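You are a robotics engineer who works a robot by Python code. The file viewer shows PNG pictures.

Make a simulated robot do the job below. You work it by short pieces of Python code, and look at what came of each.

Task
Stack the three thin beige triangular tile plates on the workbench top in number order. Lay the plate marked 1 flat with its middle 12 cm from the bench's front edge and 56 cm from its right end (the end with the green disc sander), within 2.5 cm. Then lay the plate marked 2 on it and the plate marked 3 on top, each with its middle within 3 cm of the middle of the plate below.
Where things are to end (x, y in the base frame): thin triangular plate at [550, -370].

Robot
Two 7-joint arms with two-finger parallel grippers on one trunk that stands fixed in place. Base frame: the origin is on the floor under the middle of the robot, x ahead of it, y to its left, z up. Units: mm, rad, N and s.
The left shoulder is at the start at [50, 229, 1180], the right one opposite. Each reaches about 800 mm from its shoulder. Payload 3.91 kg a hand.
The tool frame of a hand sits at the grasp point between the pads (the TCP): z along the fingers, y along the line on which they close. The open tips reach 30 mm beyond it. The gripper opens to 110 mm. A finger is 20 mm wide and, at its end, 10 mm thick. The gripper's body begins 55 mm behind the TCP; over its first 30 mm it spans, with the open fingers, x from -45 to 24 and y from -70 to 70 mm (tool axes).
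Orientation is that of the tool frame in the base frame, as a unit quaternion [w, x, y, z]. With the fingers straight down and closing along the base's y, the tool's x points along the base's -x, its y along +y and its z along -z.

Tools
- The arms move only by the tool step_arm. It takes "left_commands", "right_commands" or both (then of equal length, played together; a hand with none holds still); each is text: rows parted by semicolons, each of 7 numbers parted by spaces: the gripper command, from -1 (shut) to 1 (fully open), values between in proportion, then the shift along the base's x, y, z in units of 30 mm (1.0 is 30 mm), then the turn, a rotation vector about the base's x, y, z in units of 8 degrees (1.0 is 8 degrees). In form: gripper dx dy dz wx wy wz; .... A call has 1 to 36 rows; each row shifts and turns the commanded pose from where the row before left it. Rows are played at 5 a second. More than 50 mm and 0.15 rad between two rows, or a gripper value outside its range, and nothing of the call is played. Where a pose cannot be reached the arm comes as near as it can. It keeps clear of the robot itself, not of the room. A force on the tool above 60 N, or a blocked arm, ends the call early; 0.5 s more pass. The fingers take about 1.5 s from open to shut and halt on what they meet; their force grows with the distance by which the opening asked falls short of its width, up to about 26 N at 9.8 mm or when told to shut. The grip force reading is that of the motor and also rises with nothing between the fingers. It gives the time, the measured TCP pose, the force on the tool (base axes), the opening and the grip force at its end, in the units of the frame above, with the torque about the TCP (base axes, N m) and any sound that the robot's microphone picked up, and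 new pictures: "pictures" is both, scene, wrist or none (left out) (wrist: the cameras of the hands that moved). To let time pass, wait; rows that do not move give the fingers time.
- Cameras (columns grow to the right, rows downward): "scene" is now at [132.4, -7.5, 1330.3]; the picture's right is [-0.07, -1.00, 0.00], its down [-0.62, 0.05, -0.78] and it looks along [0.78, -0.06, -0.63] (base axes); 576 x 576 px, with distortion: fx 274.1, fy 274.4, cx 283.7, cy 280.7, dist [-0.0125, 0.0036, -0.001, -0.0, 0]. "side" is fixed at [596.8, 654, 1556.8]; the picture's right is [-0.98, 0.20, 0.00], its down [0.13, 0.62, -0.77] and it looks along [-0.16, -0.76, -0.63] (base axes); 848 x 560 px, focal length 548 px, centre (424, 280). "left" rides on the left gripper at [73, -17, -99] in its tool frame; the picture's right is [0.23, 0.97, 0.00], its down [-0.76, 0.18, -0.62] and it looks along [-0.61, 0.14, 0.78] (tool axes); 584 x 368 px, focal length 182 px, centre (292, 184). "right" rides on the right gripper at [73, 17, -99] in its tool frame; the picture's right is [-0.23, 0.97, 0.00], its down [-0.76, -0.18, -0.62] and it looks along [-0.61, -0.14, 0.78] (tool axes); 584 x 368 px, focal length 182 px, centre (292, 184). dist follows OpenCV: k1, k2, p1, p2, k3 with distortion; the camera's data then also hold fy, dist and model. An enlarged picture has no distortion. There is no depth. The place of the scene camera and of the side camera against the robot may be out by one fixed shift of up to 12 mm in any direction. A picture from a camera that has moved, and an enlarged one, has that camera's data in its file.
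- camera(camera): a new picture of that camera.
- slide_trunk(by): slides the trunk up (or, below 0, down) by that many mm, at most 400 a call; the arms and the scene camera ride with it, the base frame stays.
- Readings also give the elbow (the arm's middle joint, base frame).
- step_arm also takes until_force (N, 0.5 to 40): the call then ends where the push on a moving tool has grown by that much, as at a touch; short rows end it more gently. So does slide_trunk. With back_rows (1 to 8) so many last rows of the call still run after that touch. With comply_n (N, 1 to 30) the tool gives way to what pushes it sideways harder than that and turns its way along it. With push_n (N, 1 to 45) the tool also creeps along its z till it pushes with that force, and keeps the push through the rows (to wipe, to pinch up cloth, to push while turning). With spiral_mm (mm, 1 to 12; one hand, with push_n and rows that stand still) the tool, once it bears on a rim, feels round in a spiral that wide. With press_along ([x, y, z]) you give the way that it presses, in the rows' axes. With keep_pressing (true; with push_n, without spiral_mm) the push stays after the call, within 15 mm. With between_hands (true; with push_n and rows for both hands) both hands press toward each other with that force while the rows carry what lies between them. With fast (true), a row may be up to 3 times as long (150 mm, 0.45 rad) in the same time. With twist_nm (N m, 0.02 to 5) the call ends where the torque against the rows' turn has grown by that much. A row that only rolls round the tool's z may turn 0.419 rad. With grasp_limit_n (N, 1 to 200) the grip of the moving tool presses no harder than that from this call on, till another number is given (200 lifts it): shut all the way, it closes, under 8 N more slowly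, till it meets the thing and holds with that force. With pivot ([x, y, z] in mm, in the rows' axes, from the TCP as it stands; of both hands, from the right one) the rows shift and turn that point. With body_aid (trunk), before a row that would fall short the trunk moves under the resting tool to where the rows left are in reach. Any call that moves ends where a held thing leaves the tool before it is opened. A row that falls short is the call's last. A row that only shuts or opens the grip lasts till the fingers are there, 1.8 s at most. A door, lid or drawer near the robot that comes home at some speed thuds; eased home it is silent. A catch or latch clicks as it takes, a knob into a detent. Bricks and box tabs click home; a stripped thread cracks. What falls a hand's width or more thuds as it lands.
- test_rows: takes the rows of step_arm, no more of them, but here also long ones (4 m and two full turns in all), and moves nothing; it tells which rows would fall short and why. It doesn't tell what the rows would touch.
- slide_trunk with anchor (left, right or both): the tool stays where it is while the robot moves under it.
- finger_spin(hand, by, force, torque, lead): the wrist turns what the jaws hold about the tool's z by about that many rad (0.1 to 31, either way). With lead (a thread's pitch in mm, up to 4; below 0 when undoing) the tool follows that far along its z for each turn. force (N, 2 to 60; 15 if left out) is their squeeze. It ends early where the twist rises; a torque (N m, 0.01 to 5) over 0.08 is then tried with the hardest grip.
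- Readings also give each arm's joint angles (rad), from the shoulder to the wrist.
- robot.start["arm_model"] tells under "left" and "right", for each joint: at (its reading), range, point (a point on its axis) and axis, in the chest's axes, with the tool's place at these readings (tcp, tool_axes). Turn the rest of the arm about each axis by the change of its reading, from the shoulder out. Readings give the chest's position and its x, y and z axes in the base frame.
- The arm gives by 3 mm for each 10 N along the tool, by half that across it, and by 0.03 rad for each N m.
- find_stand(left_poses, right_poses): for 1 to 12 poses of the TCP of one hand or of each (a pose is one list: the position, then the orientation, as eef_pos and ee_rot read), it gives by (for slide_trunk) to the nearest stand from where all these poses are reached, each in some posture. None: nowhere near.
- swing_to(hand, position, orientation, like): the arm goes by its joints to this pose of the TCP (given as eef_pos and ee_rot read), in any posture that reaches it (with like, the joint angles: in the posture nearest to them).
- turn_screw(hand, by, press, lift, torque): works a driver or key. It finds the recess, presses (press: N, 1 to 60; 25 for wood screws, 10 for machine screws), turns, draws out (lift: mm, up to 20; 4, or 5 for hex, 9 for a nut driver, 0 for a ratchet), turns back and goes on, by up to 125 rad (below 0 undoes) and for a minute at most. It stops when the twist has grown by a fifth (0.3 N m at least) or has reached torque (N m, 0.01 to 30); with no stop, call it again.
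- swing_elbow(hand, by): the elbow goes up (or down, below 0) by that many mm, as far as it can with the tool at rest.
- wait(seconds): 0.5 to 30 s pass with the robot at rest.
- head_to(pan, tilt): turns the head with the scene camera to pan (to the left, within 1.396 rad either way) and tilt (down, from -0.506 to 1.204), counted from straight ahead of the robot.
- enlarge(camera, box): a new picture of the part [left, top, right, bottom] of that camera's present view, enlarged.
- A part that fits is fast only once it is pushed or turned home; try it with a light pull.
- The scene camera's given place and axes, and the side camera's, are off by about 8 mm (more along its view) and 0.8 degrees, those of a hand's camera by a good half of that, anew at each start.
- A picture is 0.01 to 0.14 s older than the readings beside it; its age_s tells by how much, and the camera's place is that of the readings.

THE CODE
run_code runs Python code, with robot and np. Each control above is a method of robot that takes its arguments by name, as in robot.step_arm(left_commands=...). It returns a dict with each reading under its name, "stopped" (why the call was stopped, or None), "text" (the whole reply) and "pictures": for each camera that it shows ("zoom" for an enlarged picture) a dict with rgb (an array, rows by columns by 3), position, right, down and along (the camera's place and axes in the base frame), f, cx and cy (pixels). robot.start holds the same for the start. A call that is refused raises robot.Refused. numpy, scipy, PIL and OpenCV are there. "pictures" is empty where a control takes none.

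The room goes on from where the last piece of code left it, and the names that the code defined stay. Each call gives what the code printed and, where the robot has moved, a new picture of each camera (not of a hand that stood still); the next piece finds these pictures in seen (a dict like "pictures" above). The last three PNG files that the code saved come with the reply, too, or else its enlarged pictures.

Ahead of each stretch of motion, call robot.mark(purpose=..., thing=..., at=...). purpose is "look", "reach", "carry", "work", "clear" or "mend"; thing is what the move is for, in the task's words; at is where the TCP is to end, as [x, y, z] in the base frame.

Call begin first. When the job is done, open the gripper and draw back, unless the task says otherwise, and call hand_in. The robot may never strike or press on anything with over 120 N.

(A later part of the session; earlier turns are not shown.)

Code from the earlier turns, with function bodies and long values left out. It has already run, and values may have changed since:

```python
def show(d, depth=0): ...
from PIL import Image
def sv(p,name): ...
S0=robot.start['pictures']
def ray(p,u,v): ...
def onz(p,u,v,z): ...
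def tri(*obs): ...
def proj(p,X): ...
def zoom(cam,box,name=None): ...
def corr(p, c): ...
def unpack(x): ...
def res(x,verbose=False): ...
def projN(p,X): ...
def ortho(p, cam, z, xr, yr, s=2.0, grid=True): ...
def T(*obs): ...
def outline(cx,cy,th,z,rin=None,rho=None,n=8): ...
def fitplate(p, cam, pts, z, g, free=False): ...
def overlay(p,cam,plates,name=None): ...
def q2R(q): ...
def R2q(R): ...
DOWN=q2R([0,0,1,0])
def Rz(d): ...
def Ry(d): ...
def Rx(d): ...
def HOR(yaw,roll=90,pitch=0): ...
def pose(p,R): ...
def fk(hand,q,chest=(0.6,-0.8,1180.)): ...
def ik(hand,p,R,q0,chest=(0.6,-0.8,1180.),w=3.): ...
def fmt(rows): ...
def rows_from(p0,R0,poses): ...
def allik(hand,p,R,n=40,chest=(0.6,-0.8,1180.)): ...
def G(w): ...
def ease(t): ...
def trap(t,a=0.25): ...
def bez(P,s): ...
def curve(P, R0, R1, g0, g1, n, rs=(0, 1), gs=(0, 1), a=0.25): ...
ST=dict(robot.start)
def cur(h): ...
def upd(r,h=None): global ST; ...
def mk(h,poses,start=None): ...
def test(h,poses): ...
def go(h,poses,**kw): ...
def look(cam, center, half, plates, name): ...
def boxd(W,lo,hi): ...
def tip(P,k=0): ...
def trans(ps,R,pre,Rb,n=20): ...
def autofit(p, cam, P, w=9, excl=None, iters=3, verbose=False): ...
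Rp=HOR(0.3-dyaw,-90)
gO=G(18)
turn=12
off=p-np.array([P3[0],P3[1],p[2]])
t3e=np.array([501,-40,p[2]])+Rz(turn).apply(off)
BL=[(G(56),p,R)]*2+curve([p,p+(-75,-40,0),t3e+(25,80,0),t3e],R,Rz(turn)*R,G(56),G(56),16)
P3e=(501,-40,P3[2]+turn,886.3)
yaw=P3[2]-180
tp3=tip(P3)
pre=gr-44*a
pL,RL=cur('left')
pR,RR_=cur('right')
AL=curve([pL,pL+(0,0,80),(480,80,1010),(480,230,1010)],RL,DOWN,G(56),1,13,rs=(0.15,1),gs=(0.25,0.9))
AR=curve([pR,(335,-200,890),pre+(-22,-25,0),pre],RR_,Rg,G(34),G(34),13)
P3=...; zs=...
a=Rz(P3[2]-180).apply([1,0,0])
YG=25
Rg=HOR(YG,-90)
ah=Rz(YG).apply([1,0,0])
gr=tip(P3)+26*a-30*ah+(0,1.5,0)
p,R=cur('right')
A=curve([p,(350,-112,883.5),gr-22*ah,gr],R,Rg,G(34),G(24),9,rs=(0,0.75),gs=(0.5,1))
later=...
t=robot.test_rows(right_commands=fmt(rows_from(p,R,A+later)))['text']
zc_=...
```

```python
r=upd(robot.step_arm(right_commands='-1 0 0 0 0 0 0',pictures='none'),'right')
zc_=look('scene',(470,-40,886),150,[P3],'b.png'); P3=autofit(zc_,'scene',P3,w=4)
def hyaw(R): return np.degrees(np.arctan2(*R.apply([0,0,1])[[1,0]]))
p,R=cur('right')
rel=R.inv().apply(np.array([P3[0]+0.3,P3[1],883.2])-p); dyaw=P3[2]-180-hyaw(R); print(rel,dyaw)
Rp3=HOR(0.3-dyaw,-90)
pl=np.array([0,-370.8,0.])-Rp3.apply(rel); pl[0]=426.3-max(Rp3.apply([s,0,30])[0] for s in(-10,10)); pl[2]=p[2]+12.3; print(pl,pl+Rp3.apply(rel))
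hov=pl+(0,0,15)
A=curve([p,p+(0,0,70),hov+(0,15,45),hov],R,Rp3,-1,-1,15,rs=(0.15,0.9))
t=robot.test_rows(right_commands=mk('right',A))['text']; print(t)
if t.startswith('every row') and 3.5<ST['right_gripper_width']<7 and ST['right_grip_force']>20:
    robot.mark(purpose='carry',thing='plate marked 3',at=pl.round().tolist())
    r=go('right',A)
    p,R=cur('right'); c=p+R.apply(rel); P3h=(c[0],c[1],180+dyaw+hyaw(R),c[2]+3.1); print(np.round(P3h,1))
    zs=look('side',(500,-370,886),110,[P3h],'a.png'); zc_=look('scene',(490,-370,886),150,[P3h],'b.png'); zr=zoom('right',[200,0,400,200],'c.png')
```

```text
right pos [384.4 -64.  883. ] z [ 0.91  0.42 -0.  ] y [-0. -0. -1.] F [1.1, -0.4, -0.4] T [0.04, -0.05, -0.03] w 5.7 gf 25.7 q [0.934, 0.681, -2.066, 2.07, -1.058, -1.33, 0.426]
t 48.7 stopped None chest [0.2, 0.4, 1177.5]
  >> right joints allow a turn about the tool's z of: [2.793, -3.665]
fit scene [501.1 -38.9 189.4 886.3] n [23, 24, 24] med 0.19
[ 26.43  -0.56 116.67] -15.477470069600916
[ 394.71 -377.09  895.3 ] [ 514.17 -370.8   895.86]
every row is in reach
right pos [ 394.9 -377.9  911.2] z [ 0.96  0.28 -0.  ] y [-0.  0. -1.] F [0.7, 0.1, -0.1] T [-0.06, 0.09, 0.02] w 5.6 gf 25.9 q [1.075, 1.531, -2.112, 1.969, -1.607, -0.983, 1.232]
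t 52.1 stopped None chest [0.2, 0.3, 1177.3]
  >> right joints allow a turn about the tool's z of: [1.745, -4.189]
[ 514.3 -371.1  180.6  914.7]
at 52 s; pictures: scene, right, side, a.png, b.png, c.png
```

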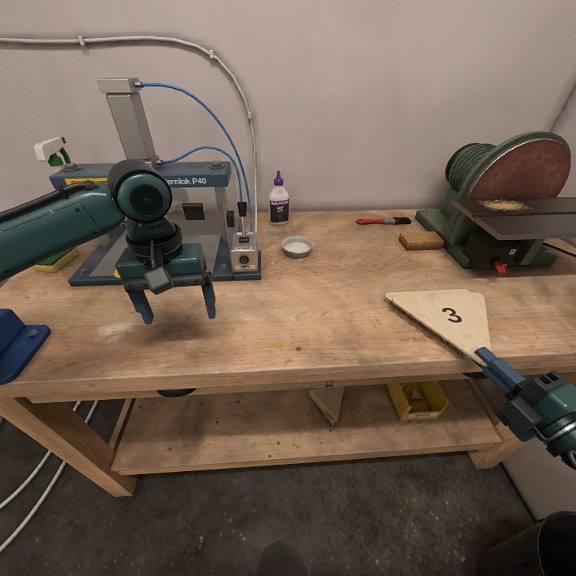

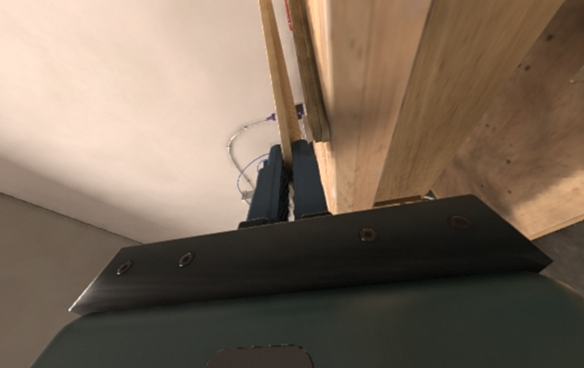

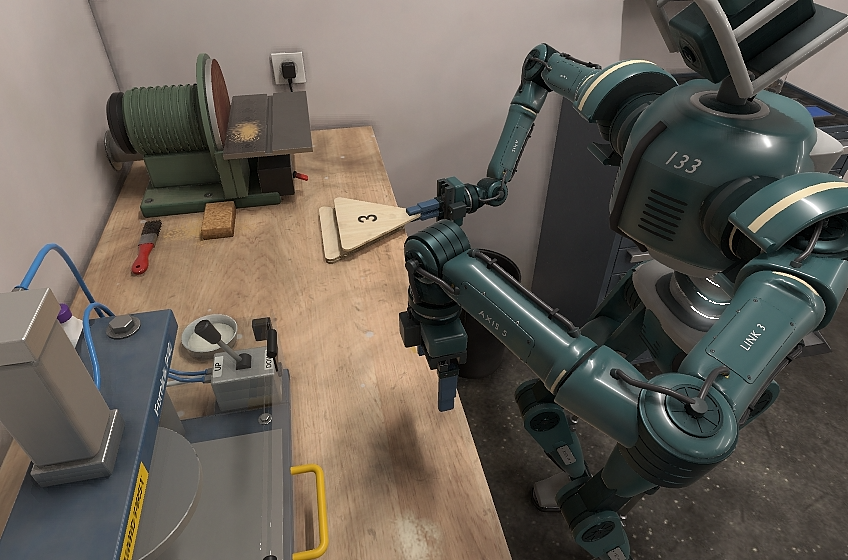

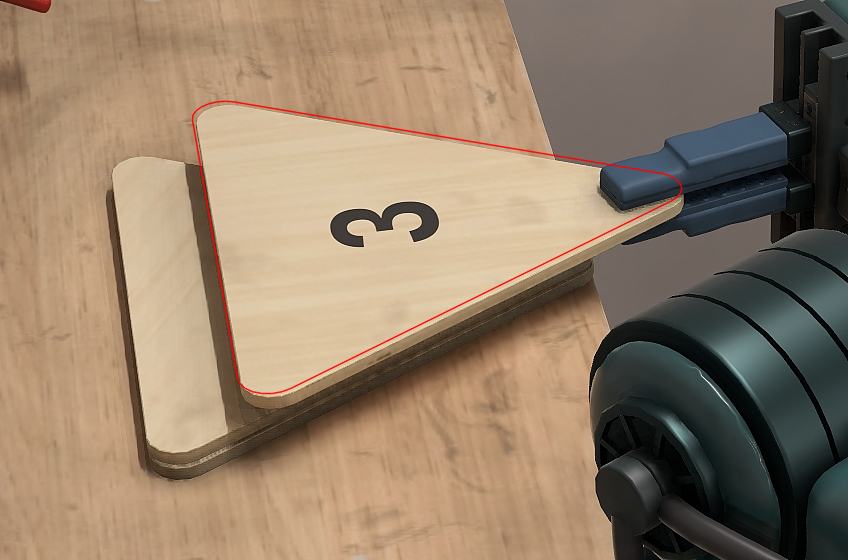

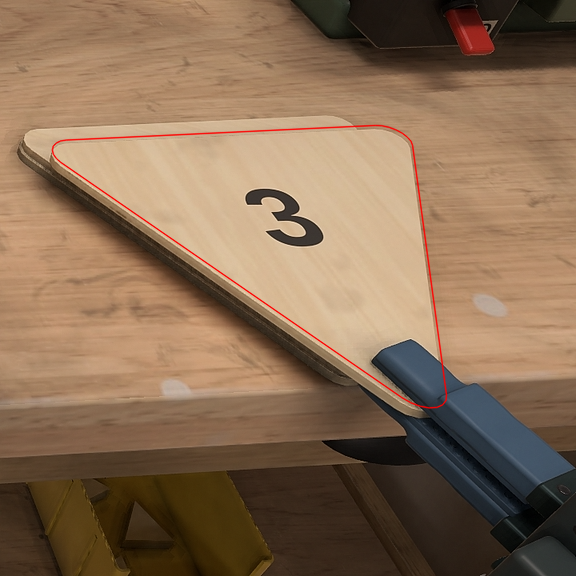

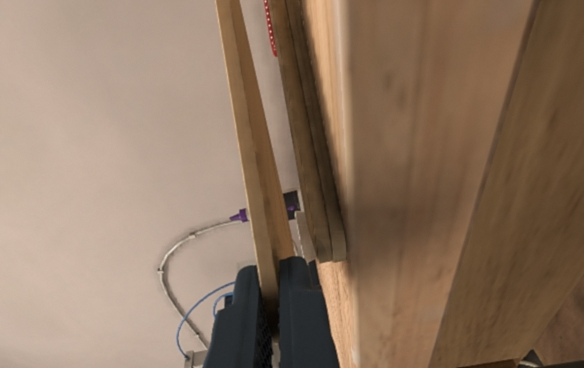

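```python
p,R=cur('right')
zsq=[p[2]-3,p[2]-7.5,p[2]-11.5,p[2]-14,p[2]-15.3,p[2]-16]
r=go('right',[(-1,(p[0],p[1],z),R) for z in zsq],until_force=2.5)
zr=zoom('right',[200,0,400,200],'c.png')
P3=(514.3,-370.5,180.6,898.5)
zs=look('side',(500,-370,886),110,[P3],'a.png'); P3=autofit(zs,'side',P3,w=4,excl=lambda u,v:u>585)
```

```text
right pos [ 395.1 -377.2  895.4] z [0.96 0.28 0.  ] y [ 0.  0. -1.] F [0.2, 0.4, 1.4] T [0.04, 0.01, 0.01] w 5.6 gf 26.1 q [1.044, 1.478, -2.124, 1.918, -1.602, -1.037, 1.236]
t 53.6 stopped None chest [0.2, 0.4, 1177.4]
  >> right joints allow a turn about the tool's z of: [1.745, -4.189]
fit side [ 514.3 -369.3  180.1  898.5] n [20, 24, 18] med 0.31
at 54 s; pictures: scene, right, side, c.png, a.png
```

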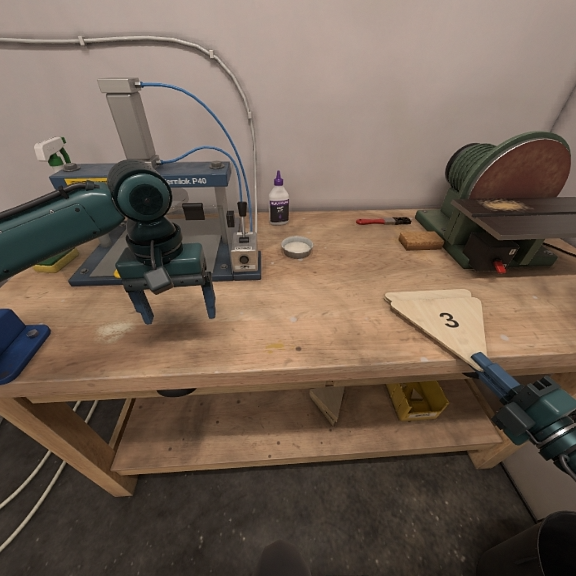

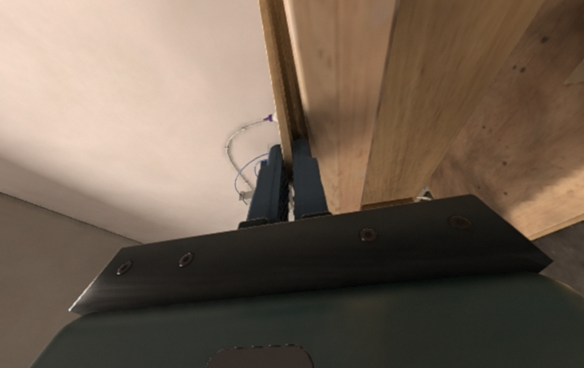

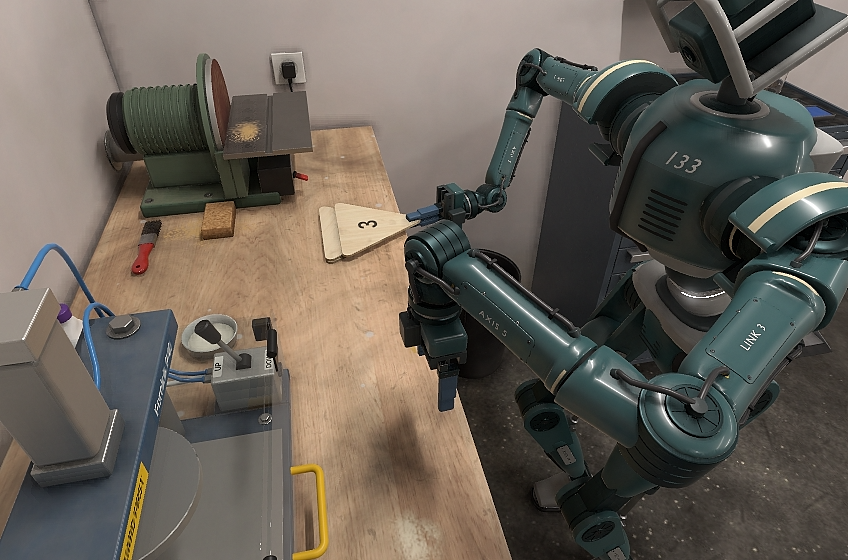

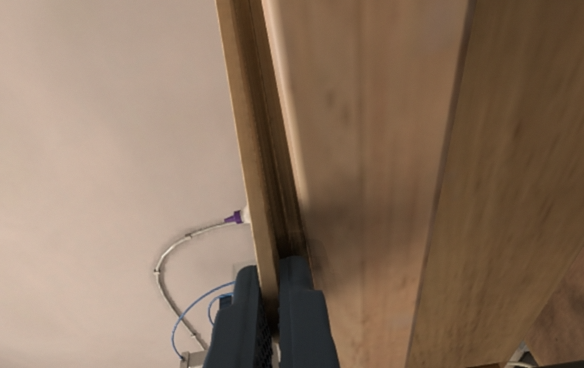

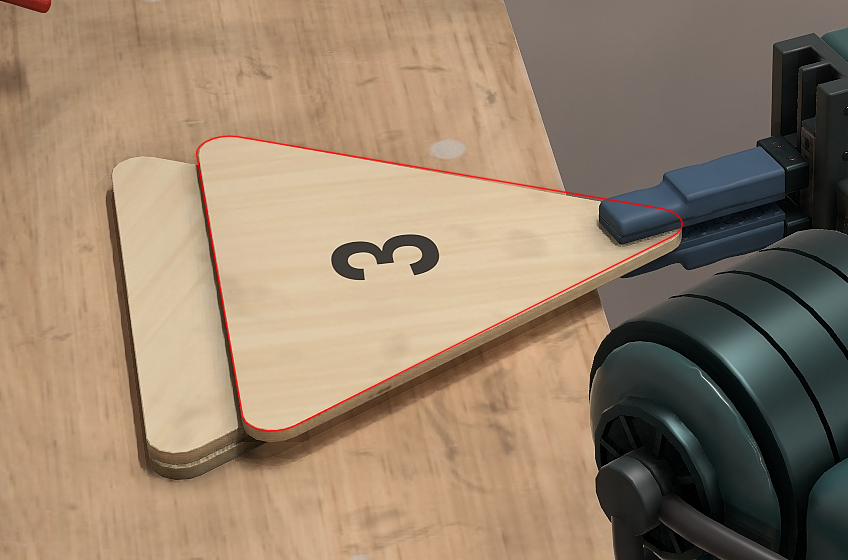

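```python
p,R=cur('right'); y0=hyaw(R)
robot.mark(purpose='clear',thing='plate marked 3',at=[356,-370,908])
A=[(gO,p,R)]+[(gO,(x,y,z),HOR(w,-90)) for x,y,z,w in [(390,-376.5,p[2],y0-1.5),(377,-374.5,p[2],y0-5.5),(362,-372,p[2],5),(355,-370.3,899,1.5),(356,-369.6,908.6,0)]]
r=go('right',A)
p,R=cur('right')
if r['stopped'] is None:
    robot.mark(purpose='work',thing='plate marked 3',at=[401,-370,908])
    r=go('right',[(gO,(x,-369.6,908.4),HOR(0,-90)) for x in (360,365,370,375,380,385,390,394.5,398,399.8,400.4)],until_force=5)
P3=(550,-369.5,180.3,898.5)
zs=look('side',(520,-370,886),110,[P3],'a.png'); P3=autofit(zs,'side',P3,w=4,excl=lambda u,v:u>600); zc_=look('scene',(490,-370,886),150,[P3],'b.png'); zr=zoom('right',[200,0,400,200],'c.png')
```

```text
right pos [ 355.7 -370.4  908.9] z [ 1.    0.   -0.01] y [-0.01  0.   -1.  ] F [-0.1, 0.0, -0.2] T [0.01, 0.0, -0.02] w 17.2 gf 0.1 q [0.948, 1.489, -2.135, 2.155, -1.292, -1.29, 0.887]
t 55.6 stopped None chest [0.3, 0.4, 1177.3]
  >> right joints allow a turn about the tool's z of: [2.094, -3.84]
right pos [ 400.  -368.9  906.8] z [ 1. -0. -0.] y [ 0.  0. -1.] F [-0.3, 0.4, 0.2] T [-0.02, -0.02, -0.01] w 17.2 gf 0.0 q [0.99, 1.417, -2.063, 2.077, -1.203, -1.216, 0.883]
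t 58.0 stopped None chest [0.2, 0.4, 1177.3]
  >> right joints allow a turn about the tool's z of: [2.094, -3.84]
fit side [ 549.9 -369.7  180.1  898.5] n [23, 24, 22] med 0.21
at 58 s; pictures: scene, right, side, a.png, b.png, c.png
```

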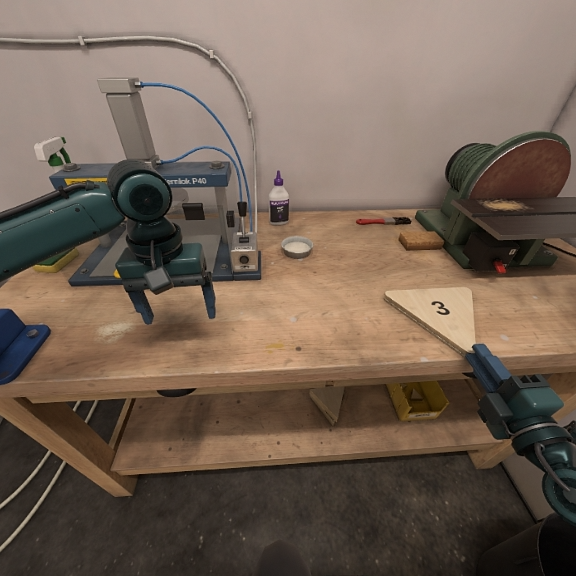

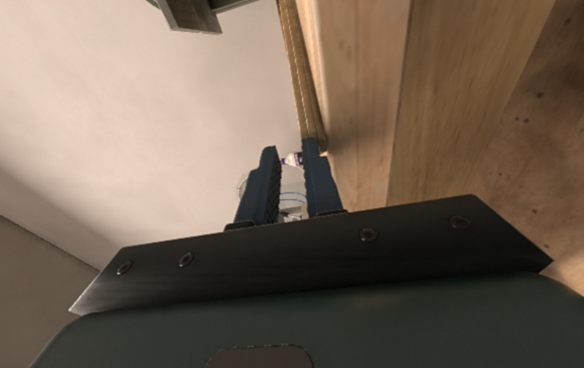

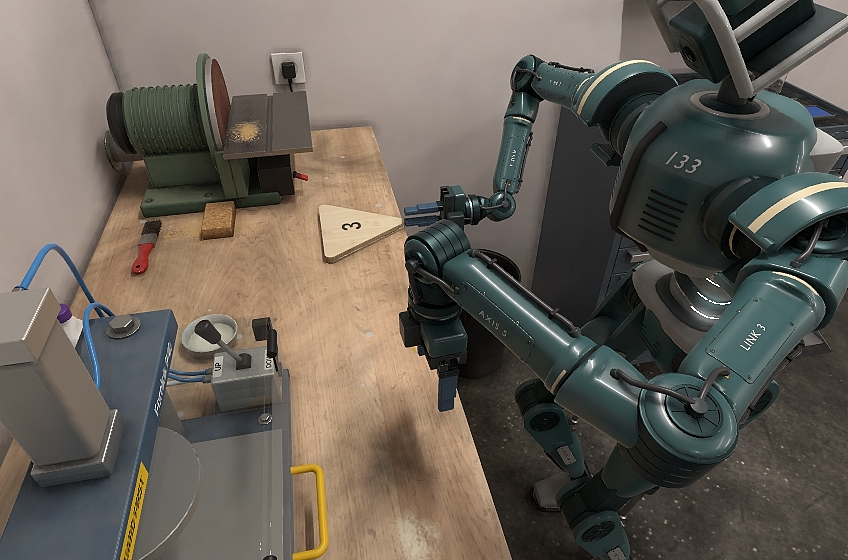

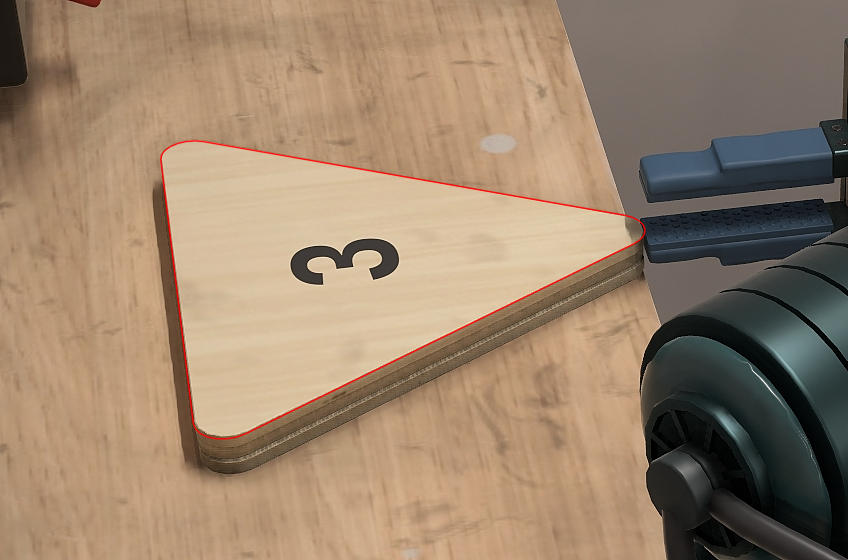

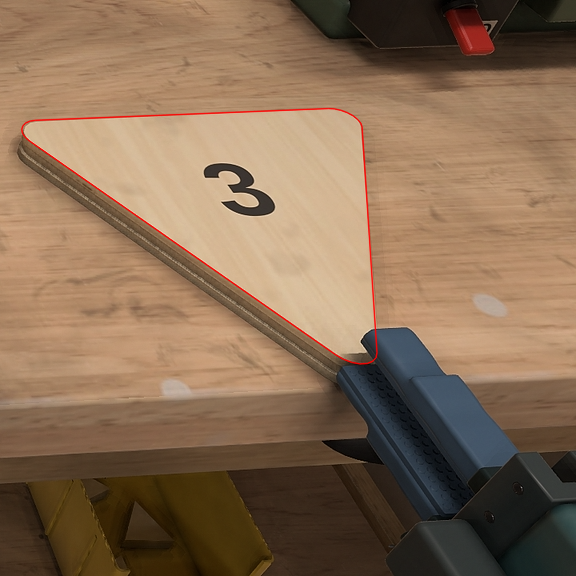

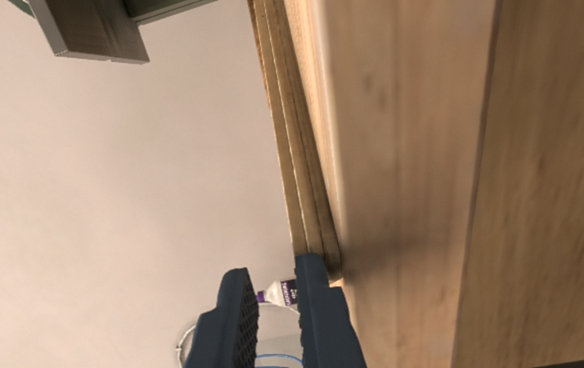

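```python
p,R=cur('right'); end=np.array([325,-385,915.])
A=curve([p,p+(-45,0,0),end],R,R,gO,1,8,gs=(0.25,1))
t=robot.test_rows(right_commands=mk('right',A))['text']; print(t)
if t.startswith('every row'):
    robot.mark(purpose='clear',thing='the stack of plates',at=end.tolist())
    r=go('right',A)
zs=look('side',(520,-370,886),110,[(550,-370,180.3,880.2)],'a.png'); autofit(zs,'side',P3,w=4)
zc_=look('scene',(520,-370,886),150,[(550,-370,180.3,880.2)],'b.png'); autofit(zc_,'scene',P3,w=4)
s1=robot.camera(camera='side')['pictures']['side']['rgb']; s0=S0['side']['rgb']
Image.fromarray(np.hstack([s0[:,:480],s1[:,:480]])).save('c.png')
```

```text
every row is in reach
right pos [ 325.3 -385.6  915. ] z [ 1. -0. -0.] y [ 0.  0. -1.] F [-0.2, -0.4, 0.2] T [-0.01, 0.0, 0.02] w 110.1 gf 0.0 q [0.873, 1.585, -2.122, 2.185, -1.389, -1.304, 0.942]
t 60.1 stopped None chest [0.2, 0.4, 1177.3]
  >> right joints allow a turn about the tool's z of: [1.92, -3.84]
fit side [ 550.  -369.7  180.1  898.5] n [24, 24, 24] med 0.19
fit scene [ 549.6 -369.9  180.4  898.5] n [24, 24, 24] med 0.2
at 60 s; pictures: scene, right, side, a.png, b.png, c.png
```

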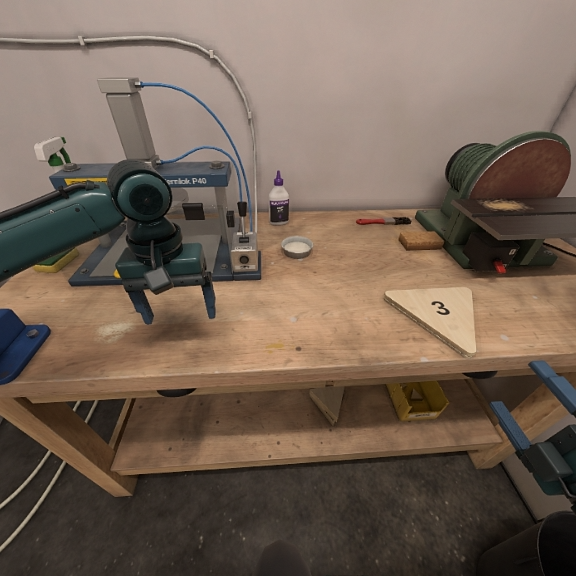

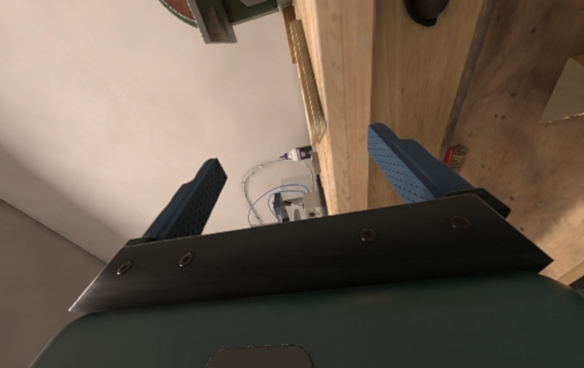

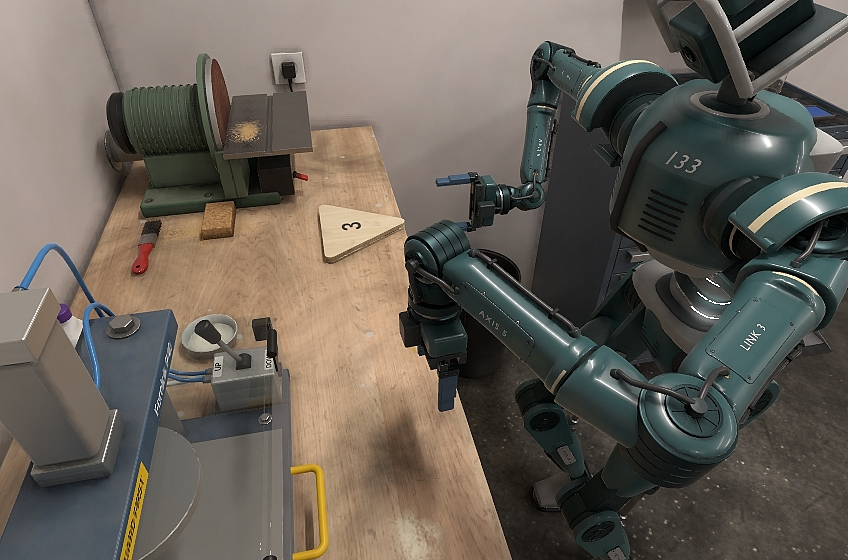

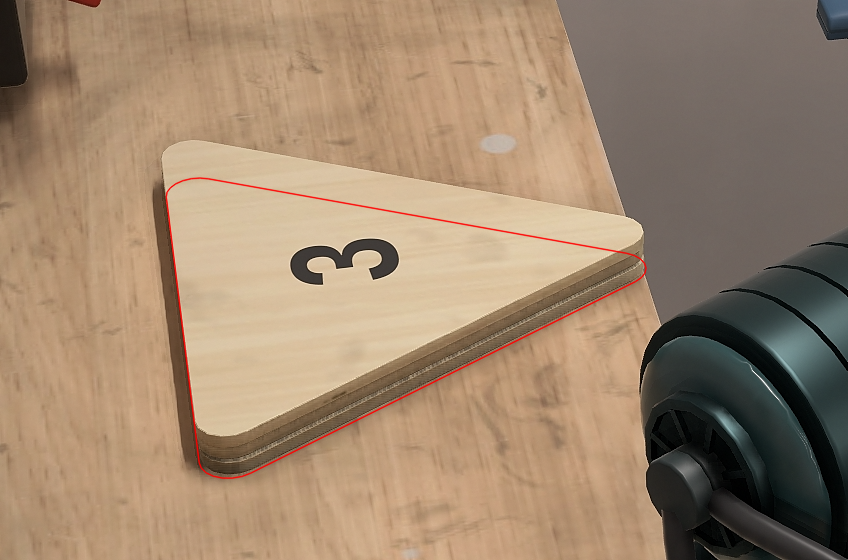

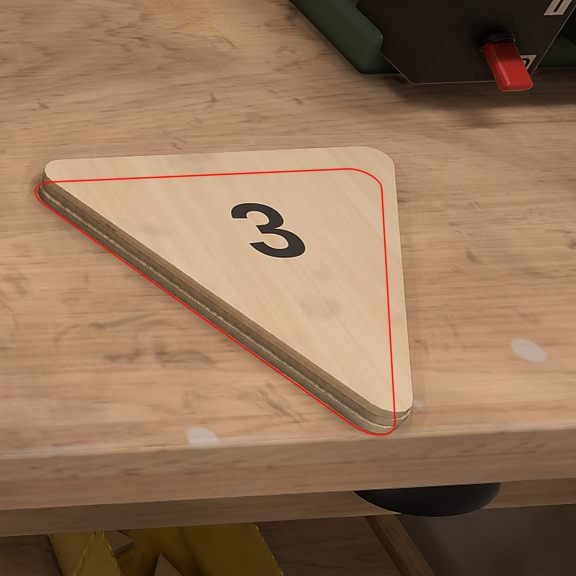

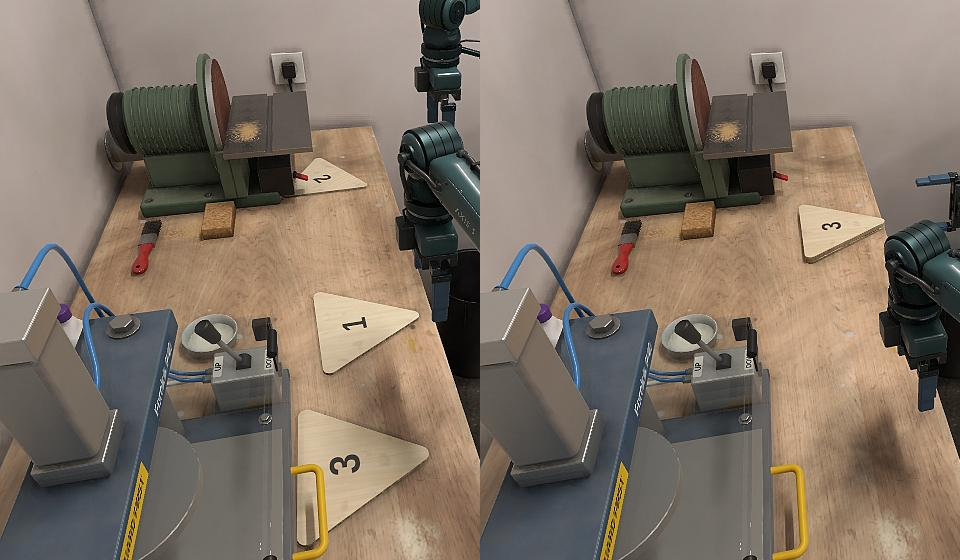

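Request:
hand_in()

```text
Handed in.
```

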